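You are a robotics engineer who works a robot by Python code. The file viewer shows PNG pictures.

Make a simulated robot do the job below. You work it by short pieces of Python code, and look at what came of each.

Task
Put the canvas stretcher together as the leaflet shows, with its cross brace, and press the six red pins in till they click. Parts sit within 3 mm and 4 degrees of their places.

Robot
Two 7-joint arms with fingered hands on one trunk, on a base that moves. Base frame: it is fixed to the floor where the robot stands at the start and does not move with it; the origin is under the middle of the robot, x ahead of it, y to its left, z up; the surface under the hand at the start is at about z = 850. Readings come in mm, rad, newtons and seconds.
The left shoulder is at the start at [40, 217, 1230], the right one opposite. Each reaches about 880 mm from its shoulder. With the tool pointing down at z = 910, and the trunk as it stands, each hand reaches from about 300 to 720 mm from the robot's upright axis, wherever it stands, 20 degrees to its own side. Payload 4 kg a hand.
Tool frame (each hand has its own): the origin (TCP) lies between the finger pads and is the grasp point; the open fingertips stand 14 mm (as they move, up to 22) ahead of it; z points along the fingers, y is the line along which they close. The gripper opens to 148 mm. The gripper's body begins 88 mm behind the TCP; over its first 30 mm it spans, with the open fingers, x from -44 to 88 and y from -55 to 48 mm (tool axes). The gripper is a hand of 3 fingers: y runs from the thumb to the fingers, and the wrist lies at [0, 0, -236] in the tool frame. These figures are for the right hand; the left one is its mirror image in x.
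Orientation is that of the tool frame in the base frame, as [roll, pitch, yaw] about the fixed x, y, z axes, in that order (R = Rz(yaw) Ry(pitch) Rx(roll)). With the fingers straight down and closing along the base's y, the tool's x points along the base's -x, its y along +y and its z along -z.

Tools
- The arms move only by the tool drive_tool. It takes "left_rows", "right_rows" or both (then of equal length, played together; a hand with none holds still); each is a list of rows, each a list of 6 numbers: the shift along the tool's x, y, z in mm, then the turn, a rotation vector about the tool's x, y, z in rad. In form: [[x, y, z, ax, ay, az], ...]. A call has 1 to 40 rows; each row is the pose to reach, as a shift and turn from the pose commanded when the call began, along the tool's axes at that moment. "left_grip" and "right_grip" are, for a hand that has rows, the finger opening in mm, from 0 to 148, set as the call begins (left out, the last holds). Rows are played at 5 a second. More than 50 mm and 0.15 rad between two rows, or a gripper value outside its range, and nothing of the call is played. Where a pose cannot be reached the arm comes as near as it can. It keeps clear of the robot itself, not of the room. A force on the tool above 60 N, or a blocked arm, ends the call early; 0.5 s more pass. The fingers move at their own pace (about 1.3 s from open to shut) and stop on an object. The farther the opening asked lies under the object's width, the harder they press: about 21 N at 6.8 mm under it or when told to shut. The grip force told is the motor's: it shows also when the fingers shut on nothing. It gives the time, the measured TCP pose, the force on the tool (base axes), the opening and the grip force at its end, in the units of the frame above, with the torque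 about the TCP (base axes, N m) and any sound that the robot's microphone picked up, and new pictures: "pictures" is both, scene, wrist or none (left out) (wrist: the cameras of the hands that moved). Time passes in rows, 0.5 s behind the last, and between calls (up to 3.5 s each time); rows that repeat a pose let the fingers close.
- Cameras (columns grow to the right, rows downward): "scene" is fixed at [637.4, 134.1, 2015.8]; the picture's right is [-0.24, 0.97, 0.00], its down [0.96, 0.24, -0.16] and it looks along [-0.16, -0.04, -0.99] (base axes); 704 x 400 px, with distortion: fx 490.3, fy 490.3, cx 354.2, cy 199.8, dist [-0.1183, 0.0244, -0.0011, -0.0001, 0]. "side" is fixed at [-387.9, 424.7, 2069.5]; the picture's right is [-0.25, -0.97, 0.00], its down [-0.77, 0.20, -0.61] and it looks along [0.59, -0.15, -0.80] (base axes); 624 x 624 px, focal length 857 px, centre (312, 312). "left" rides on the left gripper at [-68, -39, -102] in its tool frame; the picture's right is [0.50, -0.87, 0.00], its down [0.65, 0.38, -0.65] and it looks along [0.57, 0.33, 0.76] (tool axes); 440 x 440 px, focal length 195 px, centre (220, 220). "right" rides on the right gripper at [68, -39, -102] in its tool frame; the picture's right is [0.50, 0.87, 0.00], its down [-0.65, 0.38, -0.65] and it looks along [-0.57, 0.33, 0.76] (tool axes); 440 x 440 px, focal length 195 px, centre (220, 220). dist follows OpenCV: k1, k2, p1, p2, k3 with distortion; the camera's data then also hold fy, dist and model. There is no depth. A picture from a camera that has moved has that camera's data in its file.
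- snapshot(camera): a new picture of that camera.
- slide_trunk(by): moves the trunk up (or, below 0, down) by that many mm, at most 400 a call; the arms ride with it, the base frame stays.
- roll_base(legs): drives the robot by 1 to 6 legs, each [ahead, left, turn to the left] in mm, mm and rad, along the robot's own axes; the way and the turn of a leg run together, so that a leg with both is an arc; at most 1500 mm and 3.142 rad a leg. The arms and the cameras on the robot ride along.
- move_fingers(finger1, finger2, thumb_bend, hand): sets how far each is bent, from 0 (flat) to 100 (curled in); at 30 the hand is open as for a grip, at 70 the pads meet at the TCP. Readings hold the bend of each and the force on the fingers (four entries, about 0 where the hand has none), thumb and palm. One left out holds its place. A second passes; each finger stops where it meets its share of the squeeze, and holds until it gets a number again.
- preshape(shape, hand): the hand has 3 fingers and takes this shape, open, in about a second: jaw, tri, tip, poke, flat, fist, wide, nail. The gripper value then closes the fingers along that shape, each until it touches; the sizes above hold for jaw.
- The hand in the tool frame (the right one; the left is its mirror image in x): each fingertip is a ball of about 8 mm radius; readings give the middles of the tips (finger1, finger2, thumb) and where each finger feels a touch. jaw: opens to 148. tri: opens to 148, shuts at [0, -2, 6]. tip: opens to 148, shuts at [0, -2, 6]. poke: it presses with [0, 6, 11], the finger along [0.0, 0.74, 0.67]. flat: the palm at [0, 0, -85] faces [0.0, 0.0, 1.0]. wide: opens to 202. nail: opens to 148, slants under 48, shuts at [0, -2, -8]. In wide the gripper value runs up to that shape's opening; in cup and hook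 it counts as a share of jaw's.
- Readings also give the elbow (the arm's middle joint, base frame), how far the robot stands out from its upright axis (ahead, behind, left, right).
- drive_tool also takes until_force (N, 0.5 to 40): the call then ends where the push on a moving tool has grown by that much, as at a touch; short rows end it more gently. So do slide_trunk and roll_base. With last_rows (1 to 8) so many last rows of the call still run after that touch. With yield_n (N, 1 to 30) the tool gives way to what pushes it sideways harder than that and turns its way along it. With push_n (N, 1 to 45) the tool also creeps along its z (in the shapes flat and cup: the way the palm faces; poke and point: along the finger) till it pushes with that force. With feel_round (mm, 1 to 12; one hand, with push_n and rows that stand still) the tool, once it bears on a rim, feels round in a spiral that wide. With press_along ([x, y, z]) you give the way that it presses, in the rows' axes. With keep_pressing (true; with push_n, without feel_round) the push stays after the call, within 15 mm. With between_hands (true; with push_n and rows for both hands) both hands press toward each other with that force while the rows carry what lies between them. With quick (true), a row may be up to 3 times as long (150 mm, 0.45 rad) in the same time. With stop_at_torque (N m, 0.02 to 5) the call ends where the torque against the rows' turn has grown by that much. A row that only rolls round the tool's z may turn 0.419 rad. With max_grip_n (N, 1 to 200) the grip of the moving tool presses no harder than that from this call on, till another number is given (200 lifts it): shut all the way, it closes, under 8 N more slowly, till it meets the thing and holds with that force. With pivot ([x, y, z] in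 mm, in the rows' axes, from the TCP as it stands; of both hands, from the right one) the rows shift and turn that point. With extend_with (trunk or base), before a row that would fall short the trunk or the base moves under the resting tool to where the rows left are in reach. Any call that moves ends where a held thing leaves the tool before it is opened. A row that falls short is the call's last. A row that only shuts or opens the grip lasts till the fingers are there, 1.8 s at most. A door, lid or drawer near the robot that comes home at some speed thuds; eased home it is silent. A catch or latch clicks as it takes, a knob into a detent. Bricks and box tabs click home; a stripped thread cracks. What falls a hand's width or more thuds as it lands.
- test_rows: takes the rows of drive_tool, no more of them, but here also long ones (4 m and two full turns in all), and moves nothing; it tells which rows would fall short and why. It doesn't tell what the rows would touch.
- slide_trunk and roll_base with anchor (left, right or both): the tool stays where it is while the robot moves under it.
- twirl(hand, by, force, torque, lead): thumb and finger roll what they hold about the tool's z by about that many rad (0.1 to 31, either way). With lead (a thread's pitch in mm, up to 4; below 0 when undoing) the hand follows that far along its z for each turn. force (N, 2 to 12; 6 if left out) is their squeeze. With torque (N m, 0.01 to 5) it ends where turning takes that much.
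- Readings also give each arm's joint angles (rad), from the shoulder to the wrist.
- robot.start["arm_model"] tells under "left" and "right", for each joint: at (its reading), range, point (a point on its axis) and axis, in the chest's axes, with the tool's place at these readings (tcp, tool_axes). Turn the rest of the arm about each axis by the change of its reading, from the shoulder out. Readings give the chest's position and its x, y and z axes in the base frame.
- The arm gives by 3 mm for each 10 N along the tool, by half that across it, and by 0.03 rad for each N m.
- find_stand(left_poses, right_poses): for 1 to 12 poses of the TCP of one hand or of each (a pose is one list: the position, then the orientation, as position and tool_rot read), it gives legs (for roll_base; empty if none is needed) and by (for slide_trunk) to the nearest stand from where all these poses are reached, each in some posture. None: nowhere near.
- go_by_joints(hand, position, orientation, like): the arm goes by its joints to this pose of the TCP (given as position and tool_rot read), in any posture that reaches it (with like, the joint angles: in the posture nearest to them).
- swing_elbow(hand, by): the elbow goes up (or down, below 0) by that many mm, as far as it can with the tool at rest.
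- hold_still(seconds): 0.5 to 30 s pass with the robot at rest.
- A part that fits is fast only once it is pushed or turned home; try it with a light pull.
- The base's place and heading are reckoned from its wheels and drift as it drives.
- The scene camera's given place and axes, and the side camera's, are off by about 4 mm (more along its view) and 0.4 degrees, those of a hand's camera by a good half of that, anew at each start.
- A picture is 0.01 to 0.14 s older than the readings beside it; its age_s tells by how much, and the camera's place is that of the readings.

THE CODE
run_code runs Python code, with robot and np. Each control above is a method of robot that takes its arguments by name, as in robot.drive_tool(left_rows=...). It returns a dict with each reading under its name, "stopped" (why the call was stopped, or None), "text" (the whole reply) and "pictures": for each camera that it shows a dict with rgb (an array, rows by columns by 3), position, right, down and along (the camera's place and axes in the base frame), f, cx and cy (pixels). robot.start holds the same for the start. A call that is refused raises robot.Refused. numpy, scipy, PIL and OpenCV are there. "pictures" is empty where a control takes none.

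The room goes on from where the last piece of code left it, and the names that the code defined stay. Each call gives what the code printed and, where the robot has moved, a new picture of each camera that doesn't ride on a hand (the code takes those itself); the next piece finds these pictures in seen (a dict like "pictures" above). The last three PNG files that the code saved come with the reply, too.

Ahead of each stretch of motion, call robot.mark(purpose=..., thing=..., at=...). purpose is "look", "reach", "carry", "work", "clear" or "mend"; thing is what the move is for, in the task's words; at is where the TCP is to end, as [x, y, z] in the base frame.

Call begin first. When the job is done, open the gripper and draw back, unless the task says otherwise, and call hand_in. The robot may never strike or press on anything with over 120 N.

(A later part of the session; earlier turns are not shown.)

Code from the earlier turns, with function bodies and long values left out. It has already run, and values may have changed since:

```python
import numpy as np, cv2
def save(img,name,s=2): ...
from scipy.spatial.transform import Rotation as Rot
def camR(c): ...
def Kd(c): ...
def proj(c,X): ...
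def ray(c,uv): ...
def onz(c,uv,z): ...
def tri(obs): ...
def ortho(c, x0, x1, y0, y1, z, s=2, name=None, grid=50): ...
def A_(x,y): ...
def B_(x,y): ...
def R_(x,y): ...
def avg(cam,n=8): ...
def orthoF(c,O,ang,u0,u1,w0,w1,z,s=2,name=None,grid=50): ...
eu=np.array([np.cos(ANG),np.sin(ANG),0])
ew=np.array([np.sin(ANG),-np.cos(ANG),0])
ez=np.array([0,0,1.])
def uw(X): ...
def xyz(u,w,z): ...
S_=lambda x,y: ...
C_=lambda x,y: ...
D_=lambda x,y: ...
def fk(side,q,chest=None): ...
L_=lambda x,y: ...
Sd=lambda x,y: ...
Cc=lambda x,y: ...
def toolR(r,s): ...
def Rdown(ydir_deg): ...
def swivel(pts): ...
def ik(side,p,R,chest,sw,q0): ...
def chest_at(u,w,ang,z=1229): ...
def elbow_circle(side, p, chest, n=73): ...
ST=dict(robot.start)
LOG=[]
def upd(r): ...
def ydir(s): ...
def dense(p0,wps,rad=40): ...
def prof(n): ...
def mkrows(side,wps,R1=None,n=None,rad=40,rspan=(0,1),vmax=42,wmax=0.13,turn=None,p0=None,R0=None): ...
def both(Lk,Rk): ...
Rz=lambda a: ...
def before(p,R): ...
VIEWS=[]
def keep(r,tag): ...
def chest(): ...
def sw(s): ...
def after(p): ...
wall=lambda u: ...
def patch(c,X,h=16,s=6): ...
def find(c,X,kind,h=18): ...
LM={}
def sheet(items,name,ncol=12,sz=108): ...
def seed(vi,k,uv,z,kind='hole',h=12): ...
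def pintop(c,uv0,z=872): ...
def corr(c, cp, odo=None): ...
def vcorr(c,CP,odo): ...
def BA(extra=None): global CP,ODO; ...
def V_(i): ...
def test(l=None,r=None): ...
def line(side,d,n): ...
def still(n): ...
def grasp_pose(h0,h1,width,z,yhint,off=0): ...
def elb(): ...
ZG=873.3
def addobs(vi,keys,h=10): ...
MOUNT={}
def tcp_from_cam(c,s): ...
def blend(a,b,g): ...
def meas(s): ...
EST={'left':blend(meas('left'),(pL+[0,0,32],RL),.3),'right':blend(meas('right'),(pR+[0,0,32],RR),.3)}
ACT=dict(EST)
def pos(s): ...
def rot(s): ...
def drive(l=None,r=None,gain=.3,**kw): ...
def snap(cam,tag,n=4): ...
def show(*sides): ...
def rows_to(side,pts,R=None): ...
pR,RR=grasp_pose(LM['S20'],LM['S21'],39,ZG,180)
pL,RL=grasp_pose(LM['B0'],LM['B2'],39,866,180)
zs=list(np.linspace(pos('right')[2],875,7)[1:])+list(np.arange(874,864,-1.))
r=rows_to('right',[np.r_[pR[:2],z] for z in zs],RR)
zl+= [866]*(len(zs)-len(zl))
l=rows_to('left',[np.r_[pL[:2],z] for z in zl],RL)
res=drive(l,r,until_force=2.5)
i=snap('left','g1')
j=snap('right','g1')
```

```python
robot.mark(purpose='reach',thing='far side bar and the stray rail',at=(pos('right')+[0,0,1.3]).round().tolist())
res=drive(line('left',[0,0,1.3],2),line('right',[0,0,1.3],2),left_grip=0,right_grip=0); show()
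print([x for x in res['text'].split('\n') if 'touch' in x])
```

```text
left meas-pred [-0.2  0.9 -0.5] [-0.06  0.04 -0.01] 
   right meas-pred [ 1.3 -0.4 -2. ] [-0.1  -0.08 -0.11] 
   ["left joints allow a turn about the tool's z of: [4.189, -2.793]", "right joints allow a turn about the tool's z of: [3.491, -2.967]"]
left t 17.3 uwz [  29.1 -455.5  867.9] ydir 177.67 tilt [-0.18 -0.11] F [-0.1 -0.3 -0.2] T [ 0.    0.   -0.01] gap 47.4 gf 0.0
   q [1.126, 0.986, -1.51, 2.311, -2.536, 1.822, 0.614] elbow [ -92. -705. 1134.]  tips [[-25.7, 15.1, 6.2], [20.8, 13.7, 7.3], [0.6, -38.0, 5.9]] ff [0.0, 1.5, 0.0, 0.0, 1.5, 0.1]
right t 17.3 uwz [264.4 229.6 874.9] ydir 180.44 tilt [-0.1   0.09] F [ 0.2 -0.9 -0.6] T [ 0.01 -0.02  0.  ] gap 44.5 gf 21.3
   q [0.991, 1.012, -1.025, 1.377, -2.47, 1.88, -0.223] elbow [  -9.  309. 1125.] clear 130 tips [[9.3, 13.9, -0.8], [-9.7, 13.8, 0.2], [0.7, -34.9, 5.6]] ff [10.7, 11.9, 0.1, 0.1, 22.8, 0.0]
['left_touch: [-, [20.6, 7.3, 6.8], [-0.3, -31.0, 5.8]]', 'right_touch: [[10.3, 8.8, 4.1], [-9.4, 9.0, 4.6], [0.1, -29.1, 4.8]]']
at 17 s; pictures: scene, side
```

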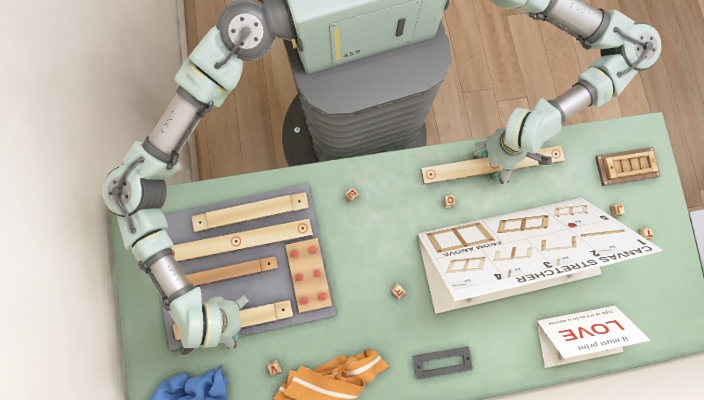

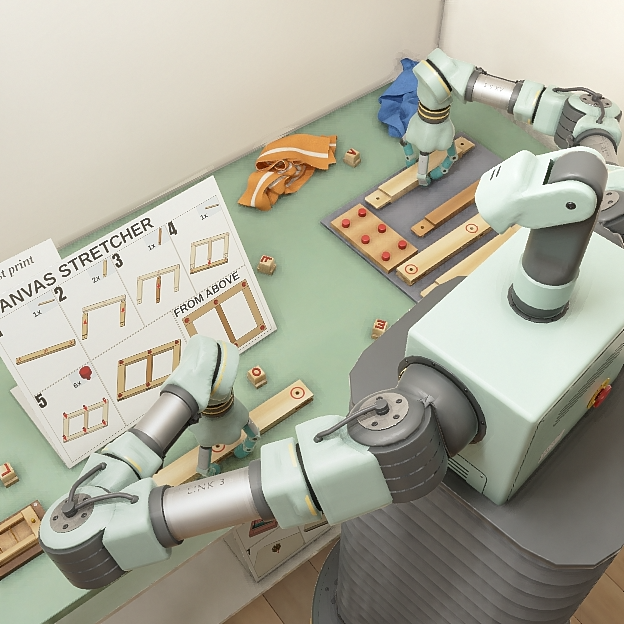

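```python
def touch(res): print([x for x in res['text'].split('\n') if '_touch' in x])
res=upd(robot.hold_still(seconds=0.5)); show(); touch(res); print(ST['left_bend'],ST['right_bend'])
i=snap('left','g2'); j=snap('right','g2')
save(VIEWS[i]['rgb'][100:330,80:360],'left.png',4.5); save(VIEWS[j]['rgb'][100:330,80:360],'right.png',4.5)
save(avg('side',4)['rgb'][130:200,390:480],'a.png',13)
```

```text
left t 17.8 uwz [  29.1 -455.5  867.9] ydir 177.67 tilt [-0.18 -0.11] F [-0.4 -0.4 -0.3] T [ 0.01  0.04 -0.01] gap 44.5 gf 20.8
   q [1.126, 0.986, -1.511, 2.311, -2.538, 1.822, 0.614] elbow [ -92. -705. 1134.]  tips [[-16.5, 12.4, 2.7], [11.5, 11.9, 3.9], [-0.3, -35.5, 5.8]] ff [3.6, 8.1, 0.0, 0.0, 13.3, 0.0]
right t 17.8 uwz [264.4 229.6 874.9] ydir 180.44 tilt [-0.1   0.09] F [0.2 0.5 0.8] T [-0.02  0.    0.02] gap 42.0 gf 21.2
   q [0.991, 1.012, -1.025, 1.377, -2.47, 1.881, -0.222] elbow [  -9.  309. 1125.] clear 130 tips [[7.2, 13.7, -0.3], [-6.7, 14.3, -0.4], [0.7, -34.9, 5.6]] ff [11.0, 11.7, 0.0, 0.1, 22.2, 0.1]
['left_touch: [[-17.4, 6.4, 2.9], [12.7, 5.6, 4.1], [-0.2, -31.8, 3.6]]', 'right_touch: [[7.1, 8.7, 1.9], [-6.8, 8.8, 3.9], [0.0, -29.2, 4.9]]']
[64.0, 66.0, 55.0] [69.0, 70.0, 56.0]
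at 18 s; pictures: scene, side, left.png, right.png, a.png
```

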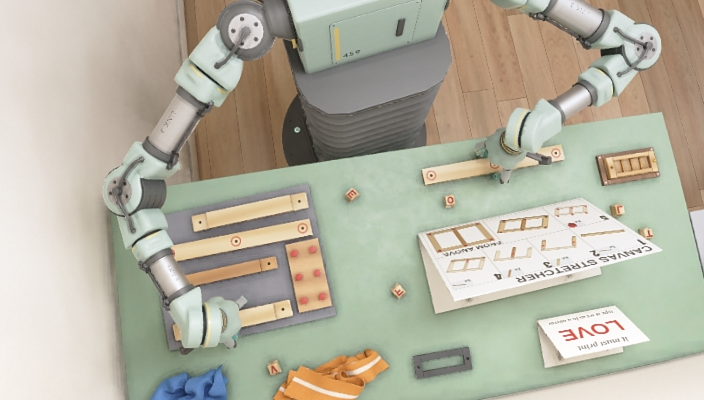

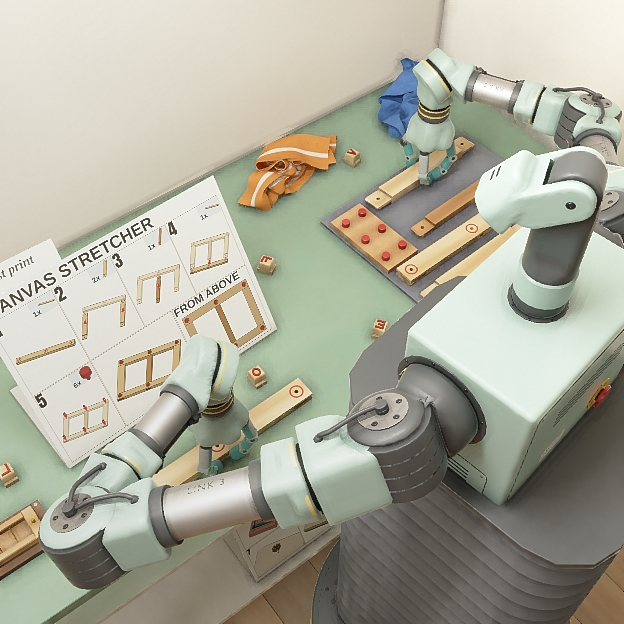

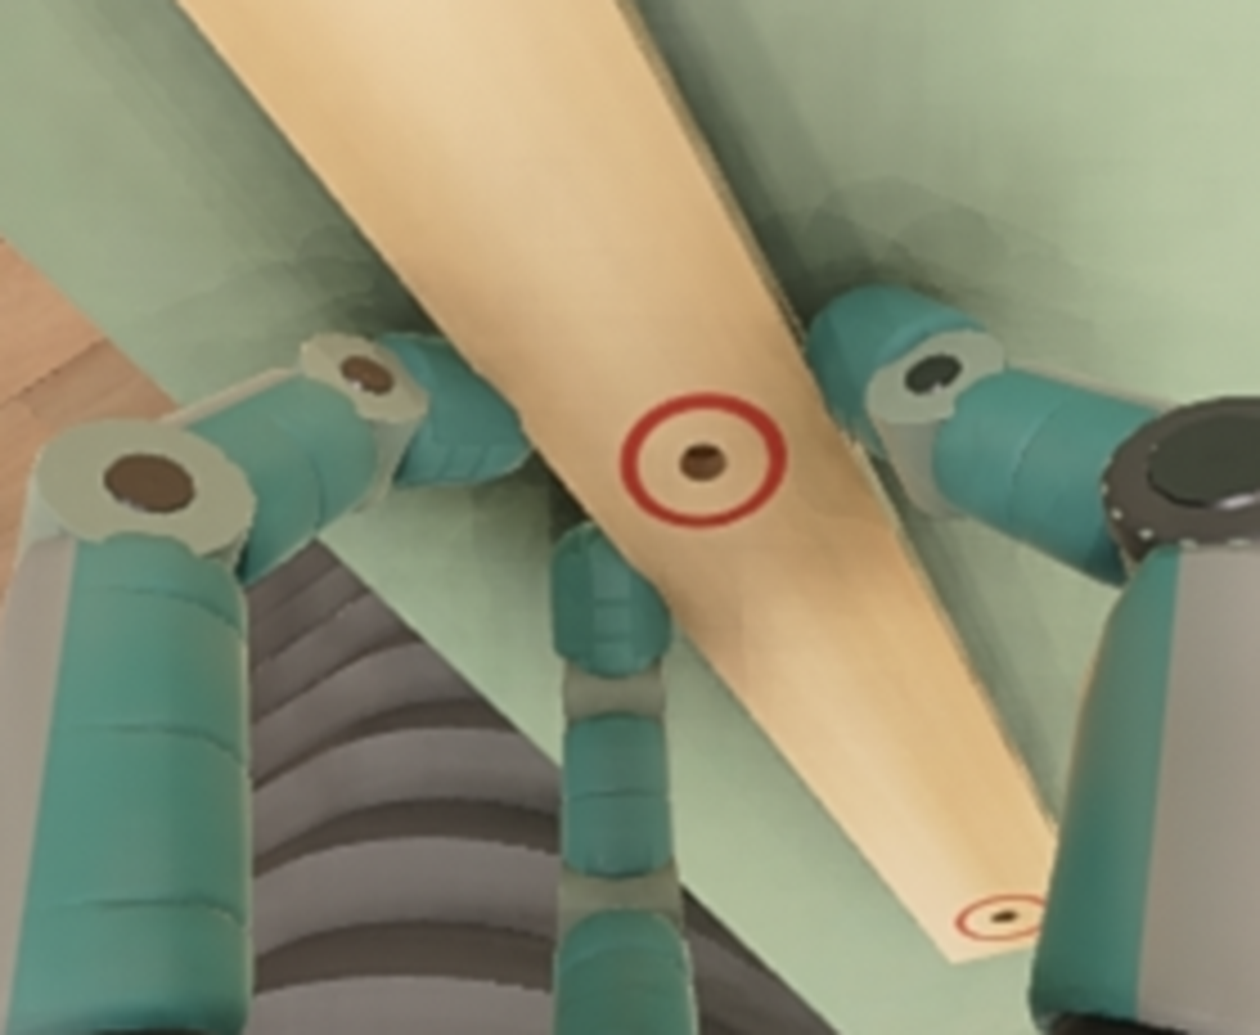

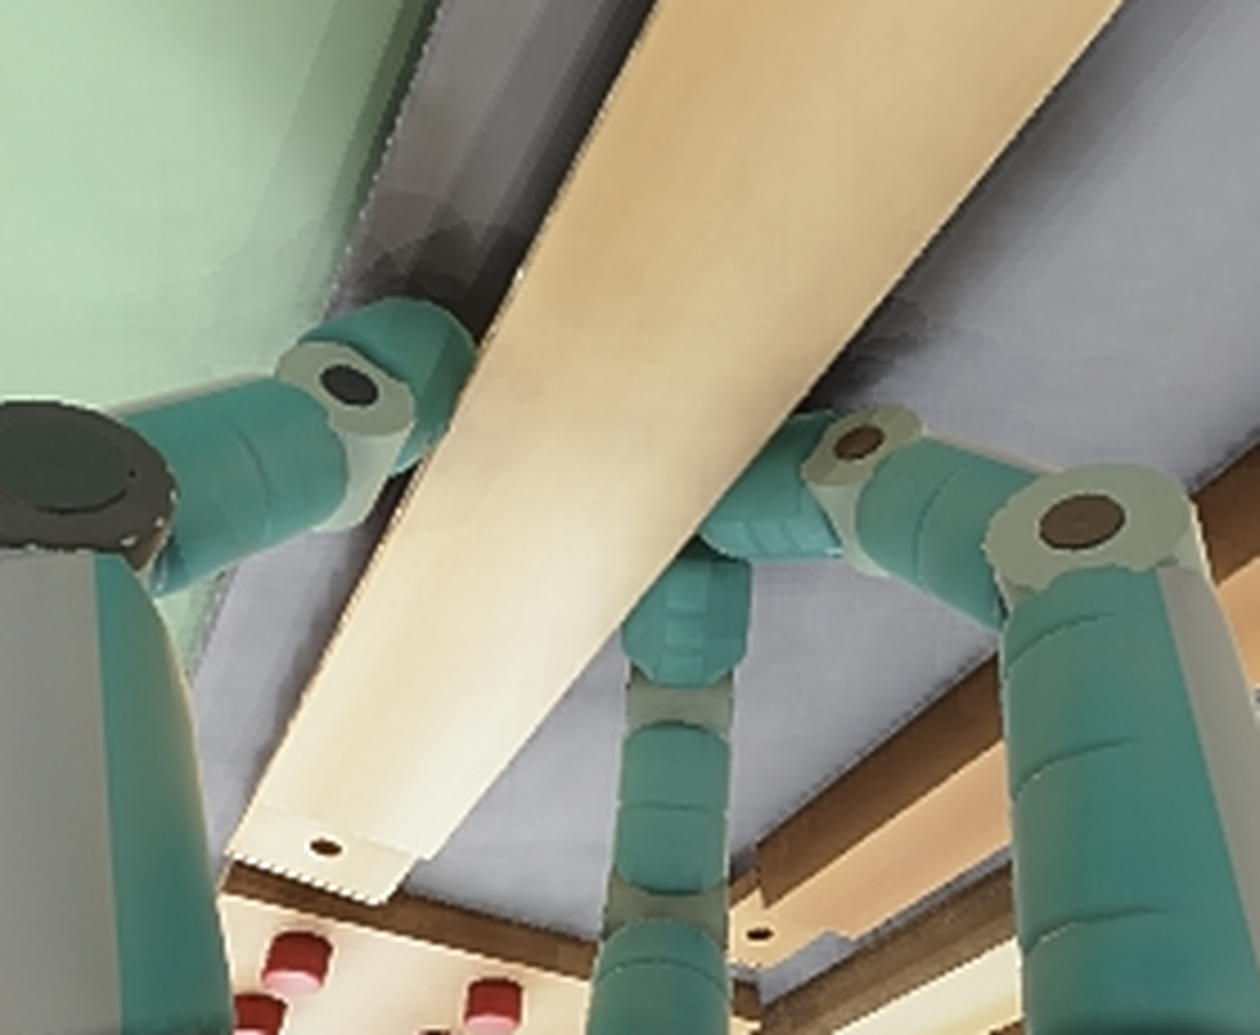

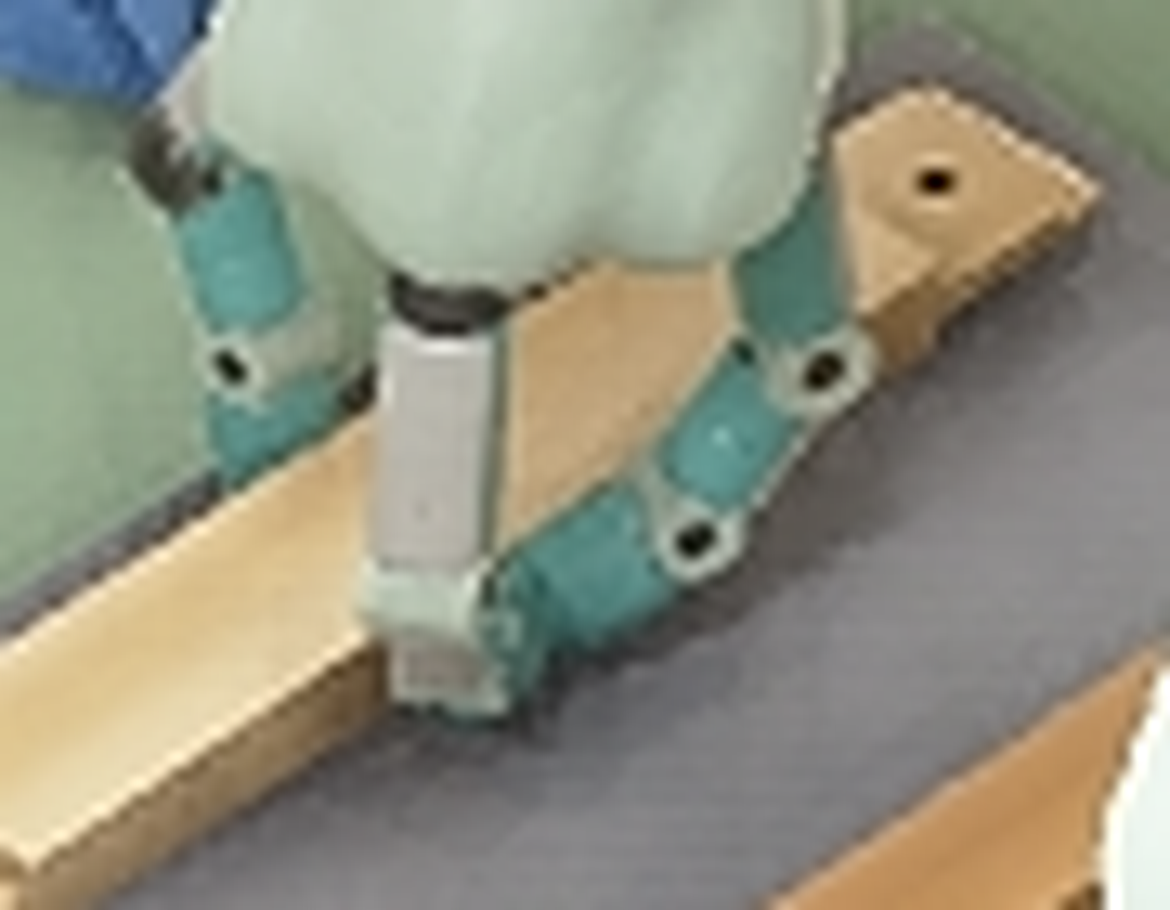

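```python
def seg_dist(p,a,b):
    t=np.clip((p-a)@(b-a)/((b-a)@(b-a)),0,1); return np.linalg.norm(a+t*(b-a)-p)
def trace(side,rows):
    p,R=EST[side]; return [(p+R@x[:3],R@Rot.from_rotvec(x[3:]).as_matrix()) for x in rows]
pl=pos('left'); RLp=Rdown(248); pLp=xyz(150,-128,pl[2]+.3)+RLp[:,1]*12
pr=pos('right'); pRp=pr+24*eu+42*ew
l,r=both(dict(wps=[pl+[0,0,55],xyz(75,-215,pl[2]+55),pLp+[0,0,55],pLp],R1=RLp,rad=[22,60,25],rspan=(.25,.86),vmax=38),dict(wps=[pr+[0,0,9],pRp+[0,0,9],pRp],rad=6))
for p,R in trace('left',l):
    c=p-12*R[:,1]; a,b=uw(c+178*R[:,0])[:2],uw(c-178*R[:,0])[:2]
    print(uw(c).round(),'leaflet',round(seg_dist(np.array([169,-240]),a,b)-20),'minu',round(min(a[0],b[0])-15),'E',round(seg_dist(np.array([42,-103]),a,b)-38),'O',round(seg_dist(np.array([105,-331]),a,b)-36),'F',round(seg_dist(np.array([286,-162]),a,b)-38))
test(l,r)
```

```text
[  41. -455.  873.] leaflet 120 minu 19 E 136 O 33 F 239
[  41. -455.  884.] leaflet 120 minu 19 E 136 O 33 F 239
[  41. -455.  903.] leaflet 120 minu 19 E 136 O 33 F 239
[  44. -442.  922.] leaflet 115 minu 21 E 123 O 30 F 232
[  49. -415.  923.] leaflet 107 minu 27 E 96 O 24 F 218
[  54. -387.  923.] leaflet 100 minu 33 E 68 O 17 F 204
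[  59. -361.  923.] leaflet 78 minu 28 E 49 O 7 F 173
[  64. -335.  923.] leaflet 62 minu 11 E 46 O 3 F 145
[  69. -308.  923.] leaflet 51 minu -5 E 57 O 5 F 121
[  74. -282.  923.] leaflet 46 minu -21 E 71 O 14 F 100
[  80. -256.  923.] leaflet 45 minu -34 E 78 O 27 F 82
[  88. -231.  923.] leaflet 47 minu -44 E 80 O 43 F 67
[  99. -206.  923.] leaflet 52 minu -49 E 77 O 61 F 54
[ 112. -183.  923.] leaflet 59 minu -49 E 68 O 81 F 44
[ 127. -161.  923.] leaflet 70 minu -45 E 53 O 104 F 37
[ 142. -139.  921.] leaflet 84 minu -38 E 33 O 128 F 37
[ 150. -128.  903.] leaflet 91 minu -30 E 26 O 135 F 44
[ 150. -128.  884.] leaflet 91 minu -30 E 26 O 135 F 44
[ 150. -128.  873.] leaflet 91 minu -30 E 26 O 135 F 44
[ 150. -128.  868.] leaflet 91 minu -30 E 26 O 135 F 44
every row is in reach
at 18 s; pictures: scene, side
```

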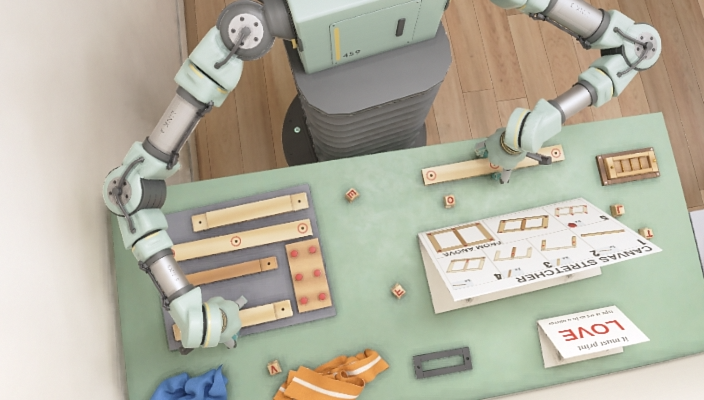

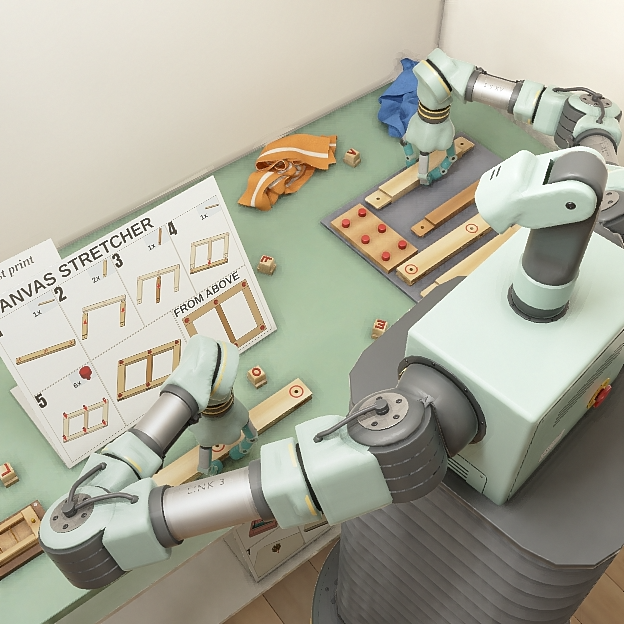

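```python
robot.mark(purpose='carry',thing='stray rail beside the mat; far side bar out of the first rail\'s place',at=pLp.round().tolist())
res=drive(l,r); show(); touch(res)
i=snap('left','g3'); j=snap('right','g3')
save(VIEWS[i]['rgb'],'left.png',2.2); save(VIEWS[j]['rgb'],'right.png',2.2)
```

```text
left meas-pred [0. 1. 1.] [0.  0.1 0. ] 
   right meas-pred [ 1.1  1.  -1.4] [ 0. -0.  0.] 
   ["left joints allow a turn about the tool's z of: [5.236, -1.222]", "right joints allow a turn about the tool's z of: [3.491, -2.618]"]
left t 22.4 uwz [ 145.5 -116.6  868.5] ydir 248.00 tilt [-0.03 -0.01] F [ 0.6  0.1 -0.5] T [-0.    0.01 -0.05] gap 41.6 gf 21.0
   q [1.248, -0.035, -1.56, 1.522, -2.517, 1.918, 2.021] elbow [  81. -392. 1116.]  tips [[-11.3, 7.9, 1.3], [4.7, 8.7, 1.9], [-0.6, -38.3, 5.6]] ff [11.4, 15.4, 0.1, 0.0, 31.5, 0.0]
right t 22.4 uwz [288.7 271.9 874.4] ydir 180.44 tilt [-0.1   0.09] F [ 0.2 -0.7 -1.4] T [-0.01  0.02 -0.03] gap 42.2 gf 21.2
   q [1.056, 0.979, -1.047, 1.152, -2.449, 1.854, -0.391] elbow [   9.  299. 1130.] clear 141 tips [[7.2, 13.7, -0.3], [-6.7, 14.3, -0.4], [0.7, -34.9, 5.6]] ff [12.2, 13.0, 0.1, 0.1, 24.6, 0.0]
['left_touch: [[-10.2, 3.1, 3.7], [5.6, 4.1, 3.0], [-0.1, -35.0, 4.7]]', 'right_touch: [[6.2, 9.5, 2.8], [-5.9, 8.5, 3.6], [0.2, -28.5, 5.2]]']
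at 22 s; pictures: scene, side, left.png, right.png
```

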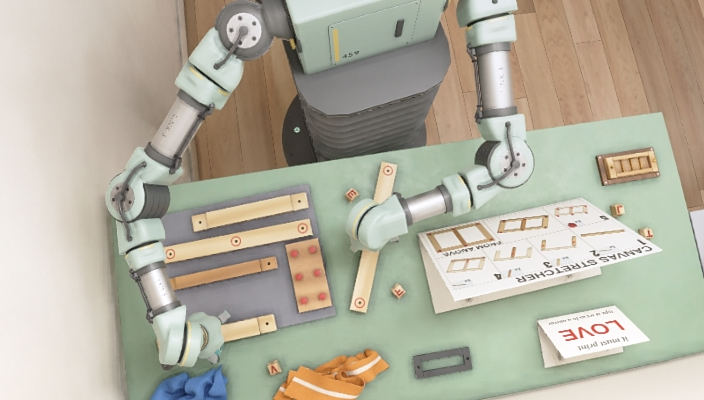

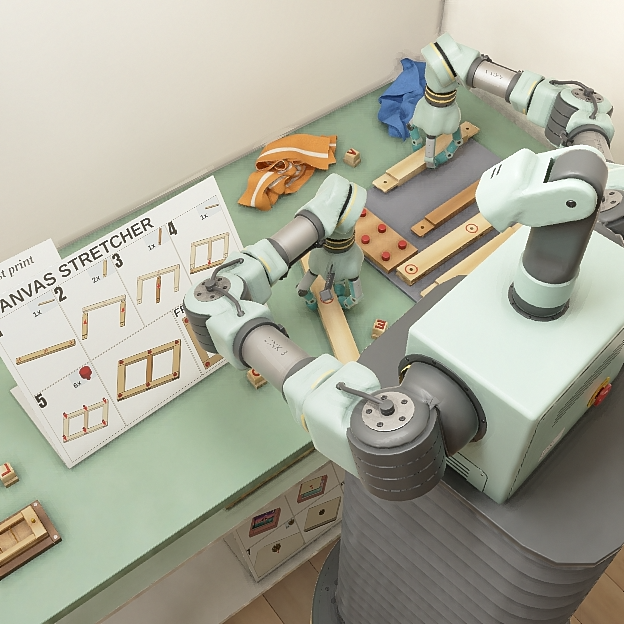

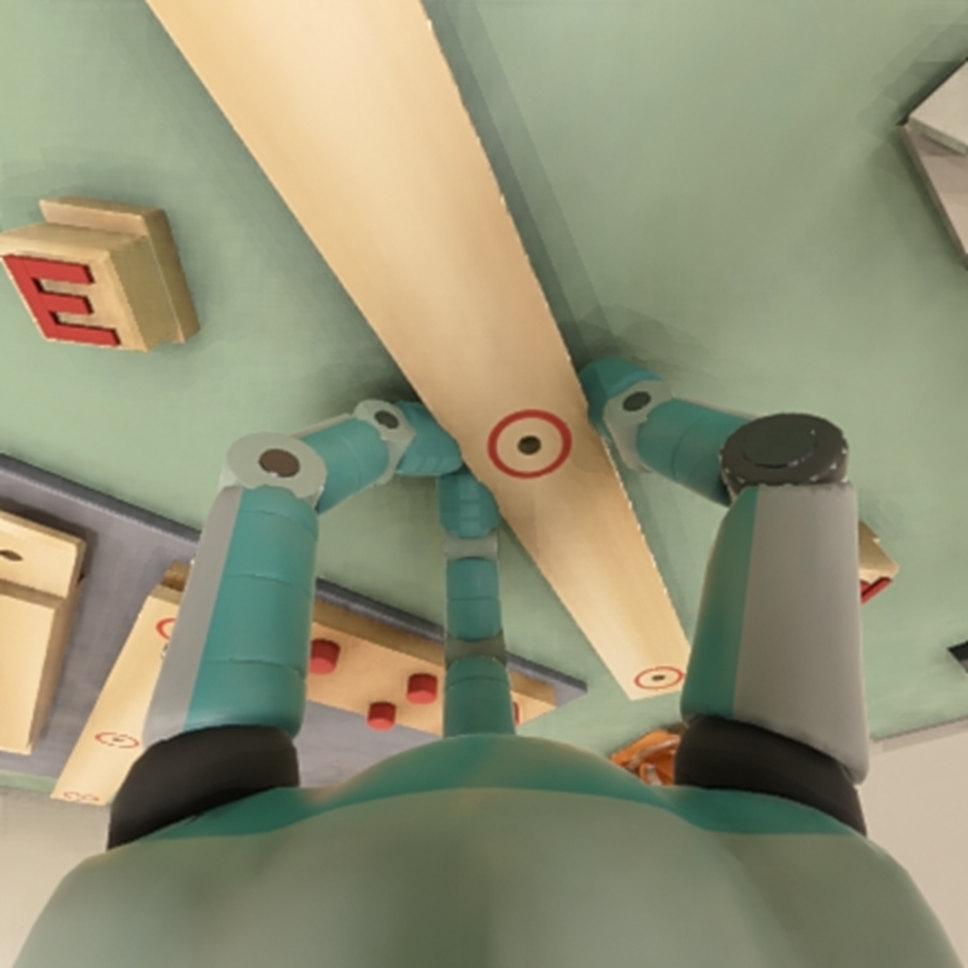

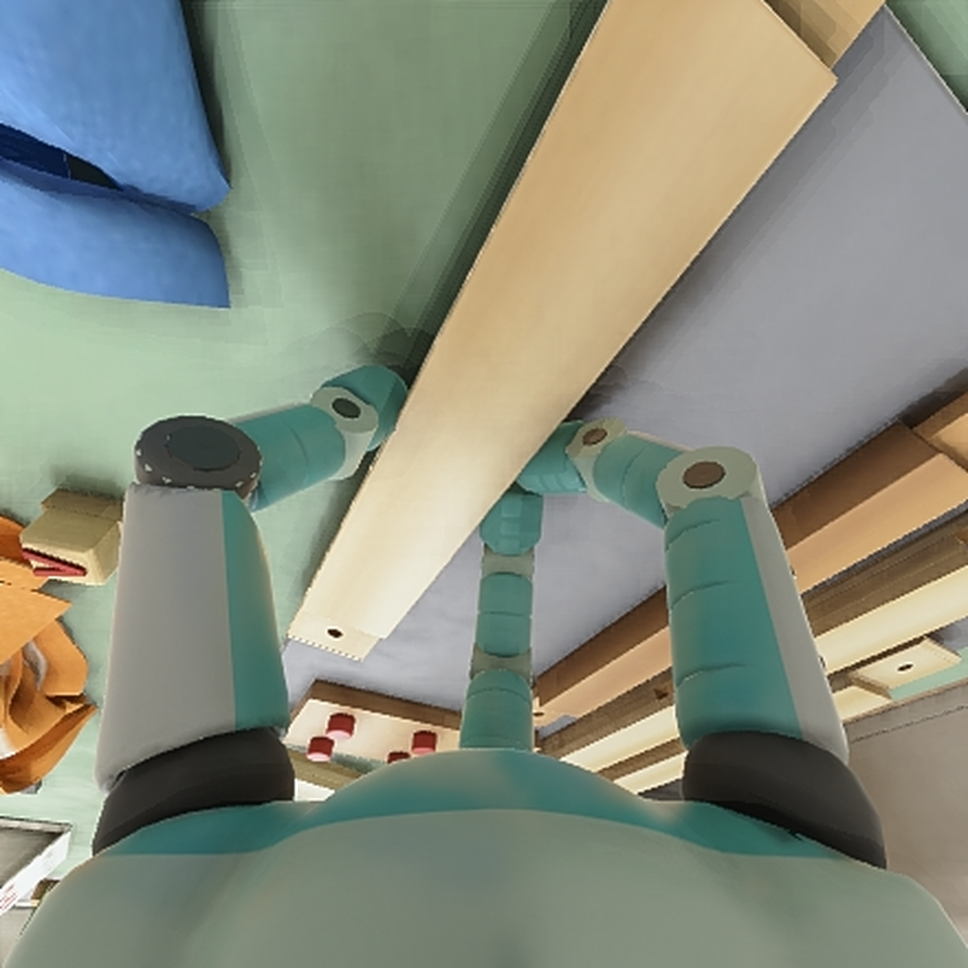

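```python
def Rlean(t,az):
    t=np.radians(t); h=np.cos(np.radians(az))*eu+np.sin(np.radians(az))*ew
    z=np.sin(t)*h-np.cos(t)*ez; y=-np.cos(t)*h-np.sin(t)*ez; return np.c_[np.cross(y,z),y,z]
qL=np.array(ST['left_joint angles'])
for t in (30,35,40,45):
    for az in (50,70,90):
        q,e,pts=ik('left',xyz(152,101,888),Rlean(t,az),chest(),-5,qL+np.r_[0,0,0,0,0,0,-2.5]); print(t,az,q,round(e,1),uw(pts[3]).round(),uw(pts[5]).round())
ZG=875.3
pR,RR=grasp_pose(LM['K0'],LM['K1'],29,ZG,180); print(uw(pR))
pl=pos('left'); pr=pos('right'); RLw=Rlean(38,65); pLw=xyz(120,-70,965)
l,r=both(dict(wps=[pl+[0,0,75],pLw],R1=RLw,rad=30,rspan=(.3,1),turn=-1,wmax=.145),dict(wps=[pr+[0,0,42],pR+[0,0,42],pR],R1=RR,rad=18,rspan=(.2,.8)))
print(len(l)); l=np.r_[still(2),l]; r=np.r_[still(2),r]
test(l,r)
for (p,R),(p2,_) in zip(trace('left',l),trace('right',r)): print(uw(p).round(),uw(p2).round())
```

```text
30 50 [ 1.29 -0.38 -1.74  1.31 -2.56  1.27  0.52] 0.0 [  60. -265. 1134.] [  76.   11. 1092.]
30 70 [ 1.3  -0.33 -1.71  1.25 -2.28  1.1   0.06] 0.0 [  67. -282. 1135.] [ 112.  -10. 1092.]
30 90 [ 1.3  -0.34 -1.69  1.1  -1.94  1.07 -0.55] 0.0 [  66. -279. 1138.] [ 152.  -17. 1092.]
35 50 [ 1.27 -0.34 -1.76  1.39 -2.67  1.22  0.63] 0.0 [  63. -278. 1126.] [  65.   -3. 1081.]
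35 70 [ 1.28 -0.28 -1.73  1.33 -2.34  1.    0.16] 0.0 [  70. -299. 1127.] [ 106.  -26. 1081.]
35 90 [ 1.29 -0.29 -1.7   1.15 -1.9   0.96 -0.52] 0.0 [  70. -297. 1130.] [ 152.  -34. 1081.]
40 50 [ 1.25 -0.31 -1.78  1.45 -2.79  1.18  0.73] 0.0 [  64. -290. 1117.] [  55.  -15. 1068.]
40 70 [ 1.26 -0.24 -1.75  1.39 -2.41  0.91  0.26] 0.0 [  71. -315. 1119.] [ 100.  -41. 1068.]
40 90 [ 1.27 -0.24 -1.71  1.2  -1.86  0.84 -0.51] 0.0 [  72. -312. 1122.] [ 152.  -50. 1068.]
45 50 [ 1.29 -0.29 -1.86  1.5  -2.86  1.09  0.91] 2.3 [  68. -296. 1125.] [  48.  -26. 1056.]
45 70 [ 1.24 -0.2  -1.76  1.43 -2.5   0.81  0.37] 0.0 [  71. -328. 1109.] [  95.  -56. 1055.]
45 90 [ 1.25 -0.2  -1.72  1.23 -1.8   0.72 -0.51] 0.0 [  72. -327. 1114.] [ 152.  -66. 1055.]
[156.85 243.88 875.3 ]
29
every row is in reach
[ 146. -117.  869.] [289. 272. 874.]
[ 146. -117.  869.] [289. 272. 874.]
[ 146. -117.  869.] [289. 272. 876.]
[ 146. -117.  871.] [289. 272. 878.]
[ 146. -117.  873.] [289. 272. 882.]
[ 146. -117.  877.] [289. 272. 888.]
[ 146. -117.  881.] [289. 272. 895.]
[ 146. -117.  886.] [288. 272. 903.]
[ 146. -117.  891.] [285. 271. 911.]
[ 146. -117.  897.] [278. 270. 916.]
[ 146. -117.  902.] [270. 268. 917.]
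[ 146. -117.  907.] [261. 266. 917.]
[ 146. -117.  913.] [253. 264. 917.]
[ 145. -116.  918.] [244. 262. 917.]
[ 145. -116.  923.] [235. 261. 917.]
[ 145. -115.  929.] [227. 259. 917.]
[ 144. -113.  934.] [218. 257. 917.]
[ 142. -111.  938.] [210. 255. 917.]
[ 141. -108.  943.] [201. 253. 917.]
[ 139. -105.  946.] [193. 251. 917.]
[ 137. -101.  950.] [184. 250. 917.]
[135. -97. 952.] [175. 248. 917.]
[132. -93. 955.] [167. 246. 916.]
[130. -88. 957.] [160. 245. 911.]
[128. -84. 959.] [157. 244. 903.]
[126. -80. 960.] [157. 244. 895.]
[124. -77. 962.] [157. 244. 889.]
[122. -74. 963.] [157. 244. 883.]
[121. -72. 964.] [157. 244. 879.]
[120. -71. 965.] [157. 244. 876.]
[120. -70. 965.] [157. 244. 875.]
at 22 s; pictures: scene, side
```

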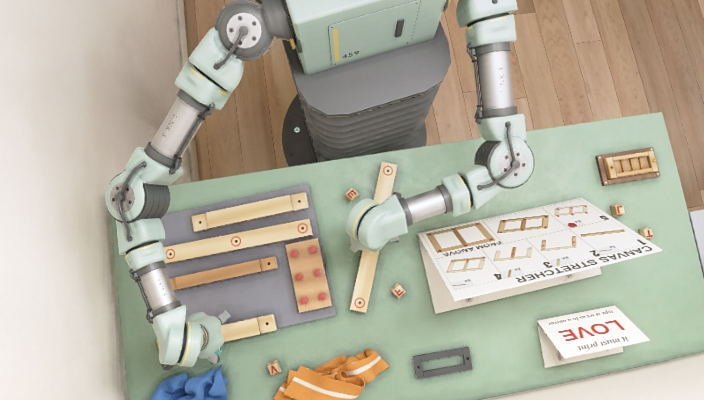

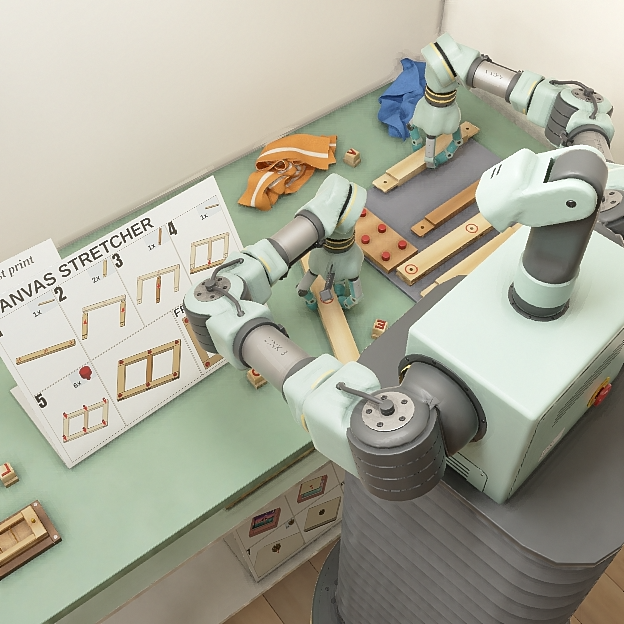

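```python
robot.mark(purpose='reach',thing='cross brace (left hand lets go of the rail and gets ready to hold)',at=pR.round().tolist())
res=drive(l,r,left_grip=78,right_grip=72); show()
j=snap('right','k0')
res=drive(r=still(1),right_grip=0,max_grip_n=8); show('right'); touch(res)
j2=snap('right','k1')
save(VIEWS[j]['rgb'][100:330,80:360],'left.png',4.5); save(VIEWS[j2]['rgb'][100:330,80:360],'right.png',4.5)
```

```text
left meas-pred [-0.3 -0.7 -0.4] [0.01 0.1  0.08] 
   right meas-pred [ 0.5  0.2 -1.8] [0.28 0.07 0.21] 
   ["left joints allow a turn about the tool's z of: [4.712, -3.142]", "right joints allow a turn about the tool's z of: [3.316, -3.142]"]
left t 29.9 uwz [119.9 -70.2 964.9] ydir 115.04 tilt [14.9  31.95] F [-0.1 -0.4 -0.3] T [ 0.01  0.02 -0.03] gap 77.8 gf 0.0
   q [1.566, 0.176, -1.848, 2.077, -2.524, 1.005, 0.675] elbow [  89. -472. 1222.]  tips [[-40.4, 23.1, 5.9], [41.0, 24.4, 5.7], [-0.1, -47.0, 5.8]] ff [0.0, 0.1, 0.0, 0.1, 0.0, 0.0]
right t 29.9 uwz [157.  243.9 874.8] ydir 180.67 tilt [ 0.02 -0.09] F [ 0.4 -0.3  0. ] T [-0.01 -0.   -0.01] gap 71.9 gf 0.1
   q [0.745, 1.299, -0.951, 1.813, -2.339, 1.726, 0.021] elbow [ -94.  369. 1153.] clear 66 tips [[38.7, 21.6, 5.2], [-38.1, 22.6, 7.0], [-0.5, -44.5, 5.7]] ff [0.3, 0.0, 0.1, 0.0, 0.0, 0.0]
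   right meas-pred [ 0.1 -0.1 -0.4] [0.08 0.08 0.06] 
   ["right joints allow a turn about the tool's z of: [3.316, -3.142]"]
right t 31.7 uwz [157.  243.9 874.6] ydir 180.69 tilt [ 0.   -0.12] F [-0.1  0.2  0. ] T [ 0.02 -0.02 -0.01] gap 35.3 gf 4.8
   q [0.747, 1.299, -0.951, 1.813, -2.34, 1.73, 0.021] elbow [ -94.  369. 1153.] clear 66 tips [[16.0, 9.7, 7.1], [-22.2, 12.7, 6.0], [0.1, -31.7, 6.0]] ff [1.4, 0.1, 0.1, 0.0, 1.4, 0.0]
['right_touch: [[15.8, 3.9, 6.0], -, [0.9, -23.7, 6.0]]']
at 32 s; pictures: scene, side, left.png, right.png
```

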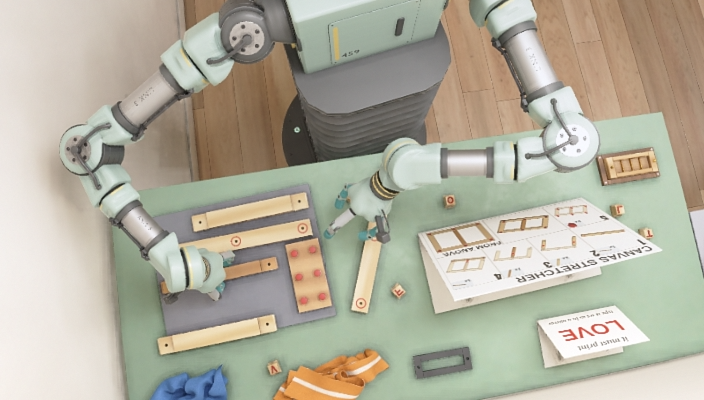

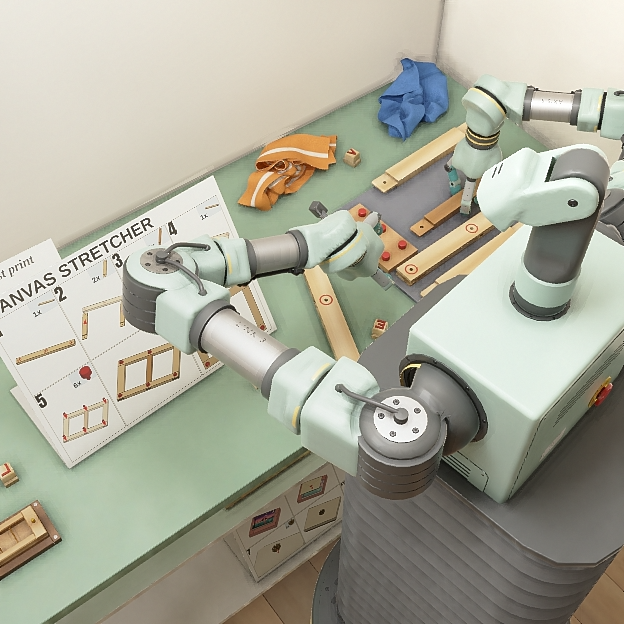

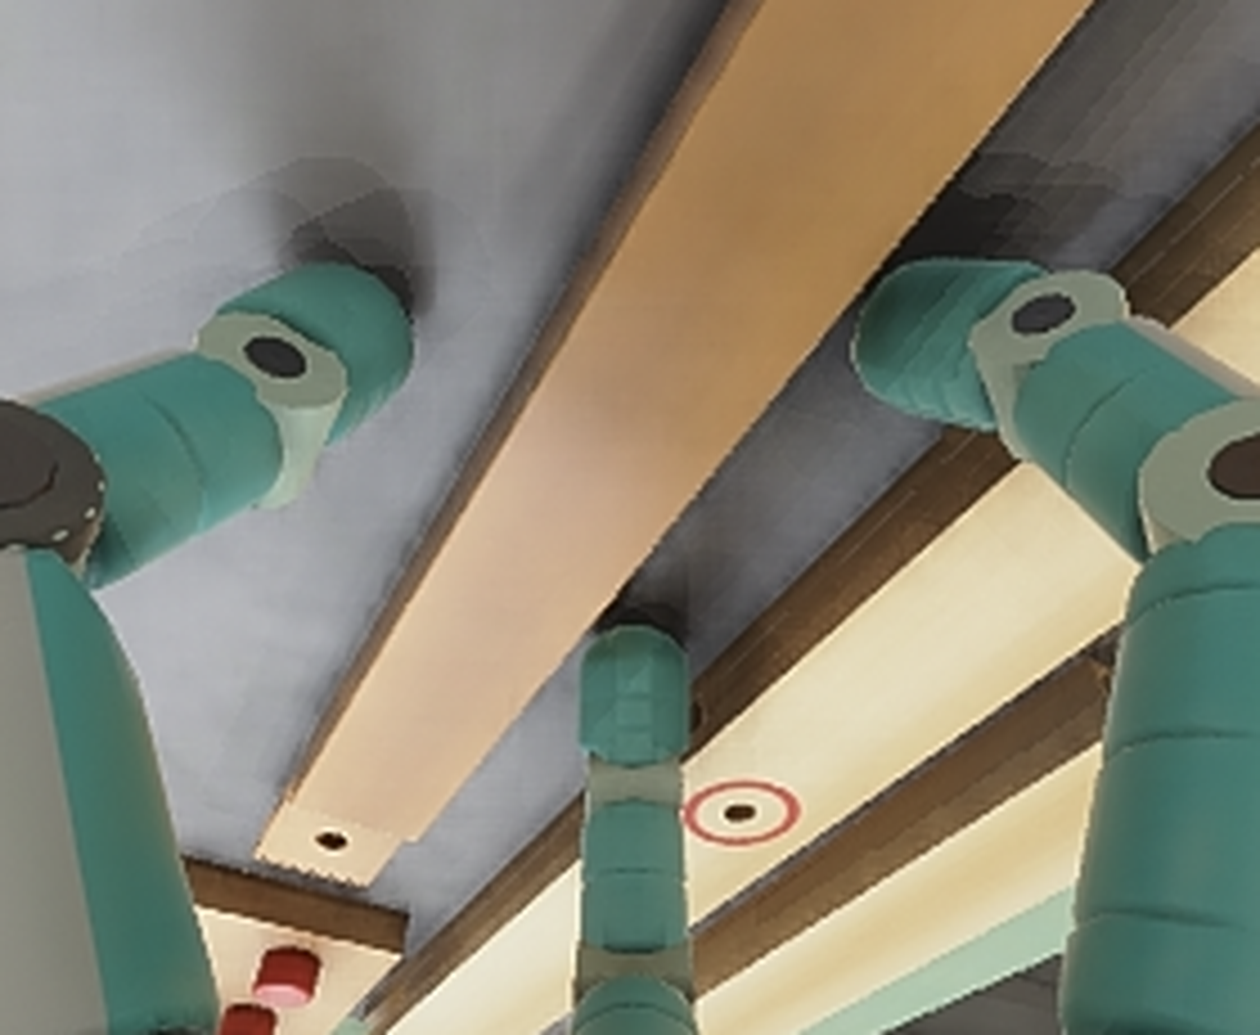

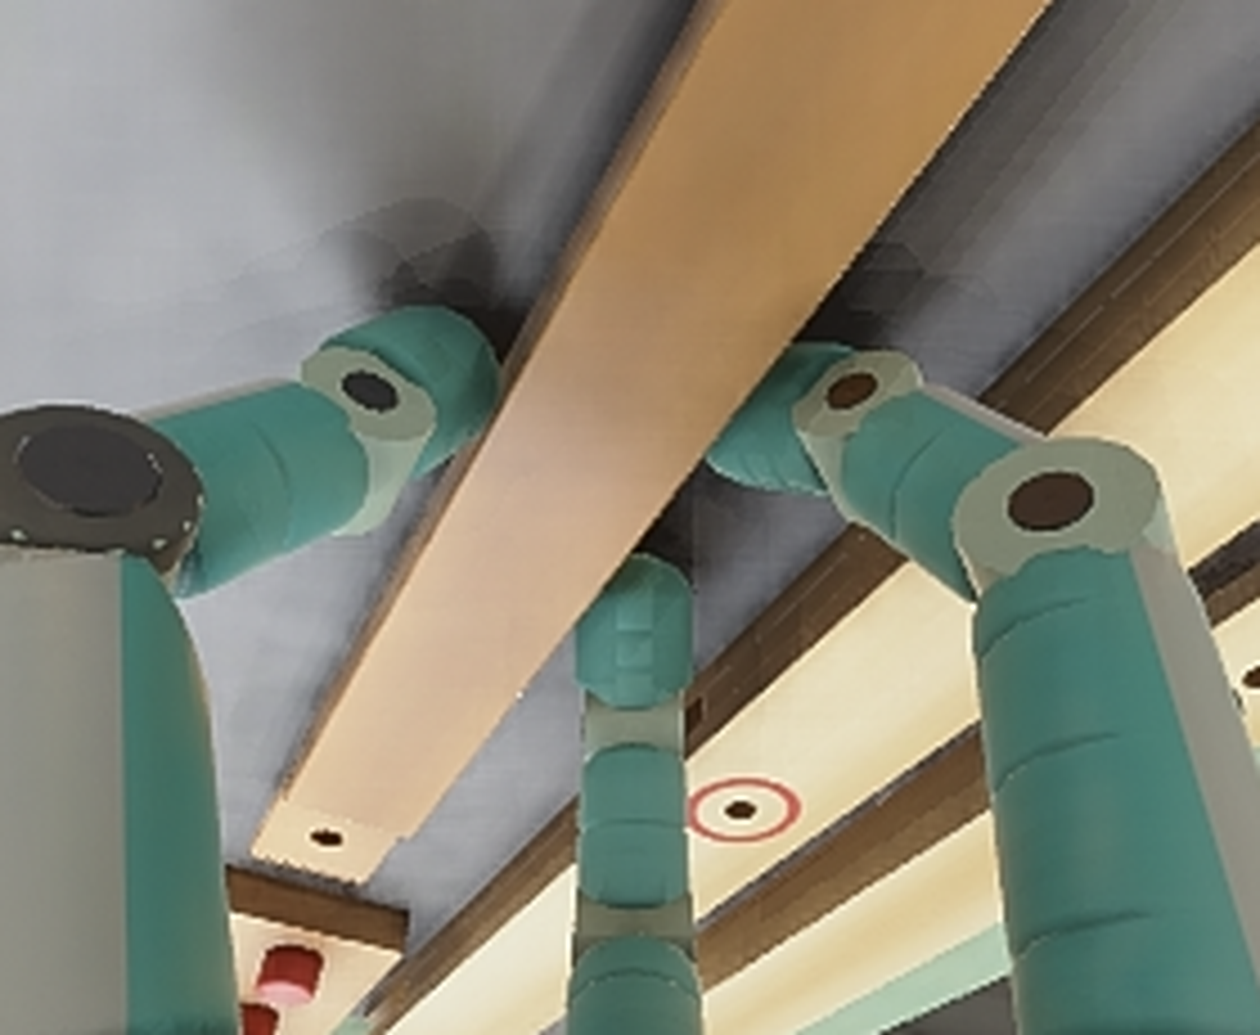

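```python
res=upd(robot.hold_still(seconds=1.0)); show('right'); touch(res); print(ST['right_bend'])
j3=snap('right','k2'); save(VIEWS[j3]['rgb'][100:330,80:360],'right.png',4.5)
```

```text
right t 32.7 uwz [157.  243.9 874.6] ydir 180.69 tilt [ 0.   -0.12] F [-0.8  0.4 -0.2] T [0.02 0.04 0.02] gap 32.8 gf 8.2
   q [0.747, 1.299, -0.951, 1.813, -2.339, 1.728, 0.021] elbow [ -94.  369. 1153.] clear 66 tips [[10.6, 9.8, 3.5], [-13.7, 10.3, 3.7], [0.4, -29.2, 5.9]] ff [5.5, 3.8, 0.0, 0.0, 8.9, 0.1]
['right_touch: [[11.1, 4.0, 4.0], [-15.0, 3.6, 4.7], [-0.1, -23.5, 7.0]]']
[68.0, 66.0, 59.0]
at 33 s; pictures: scene, side, right.png
```

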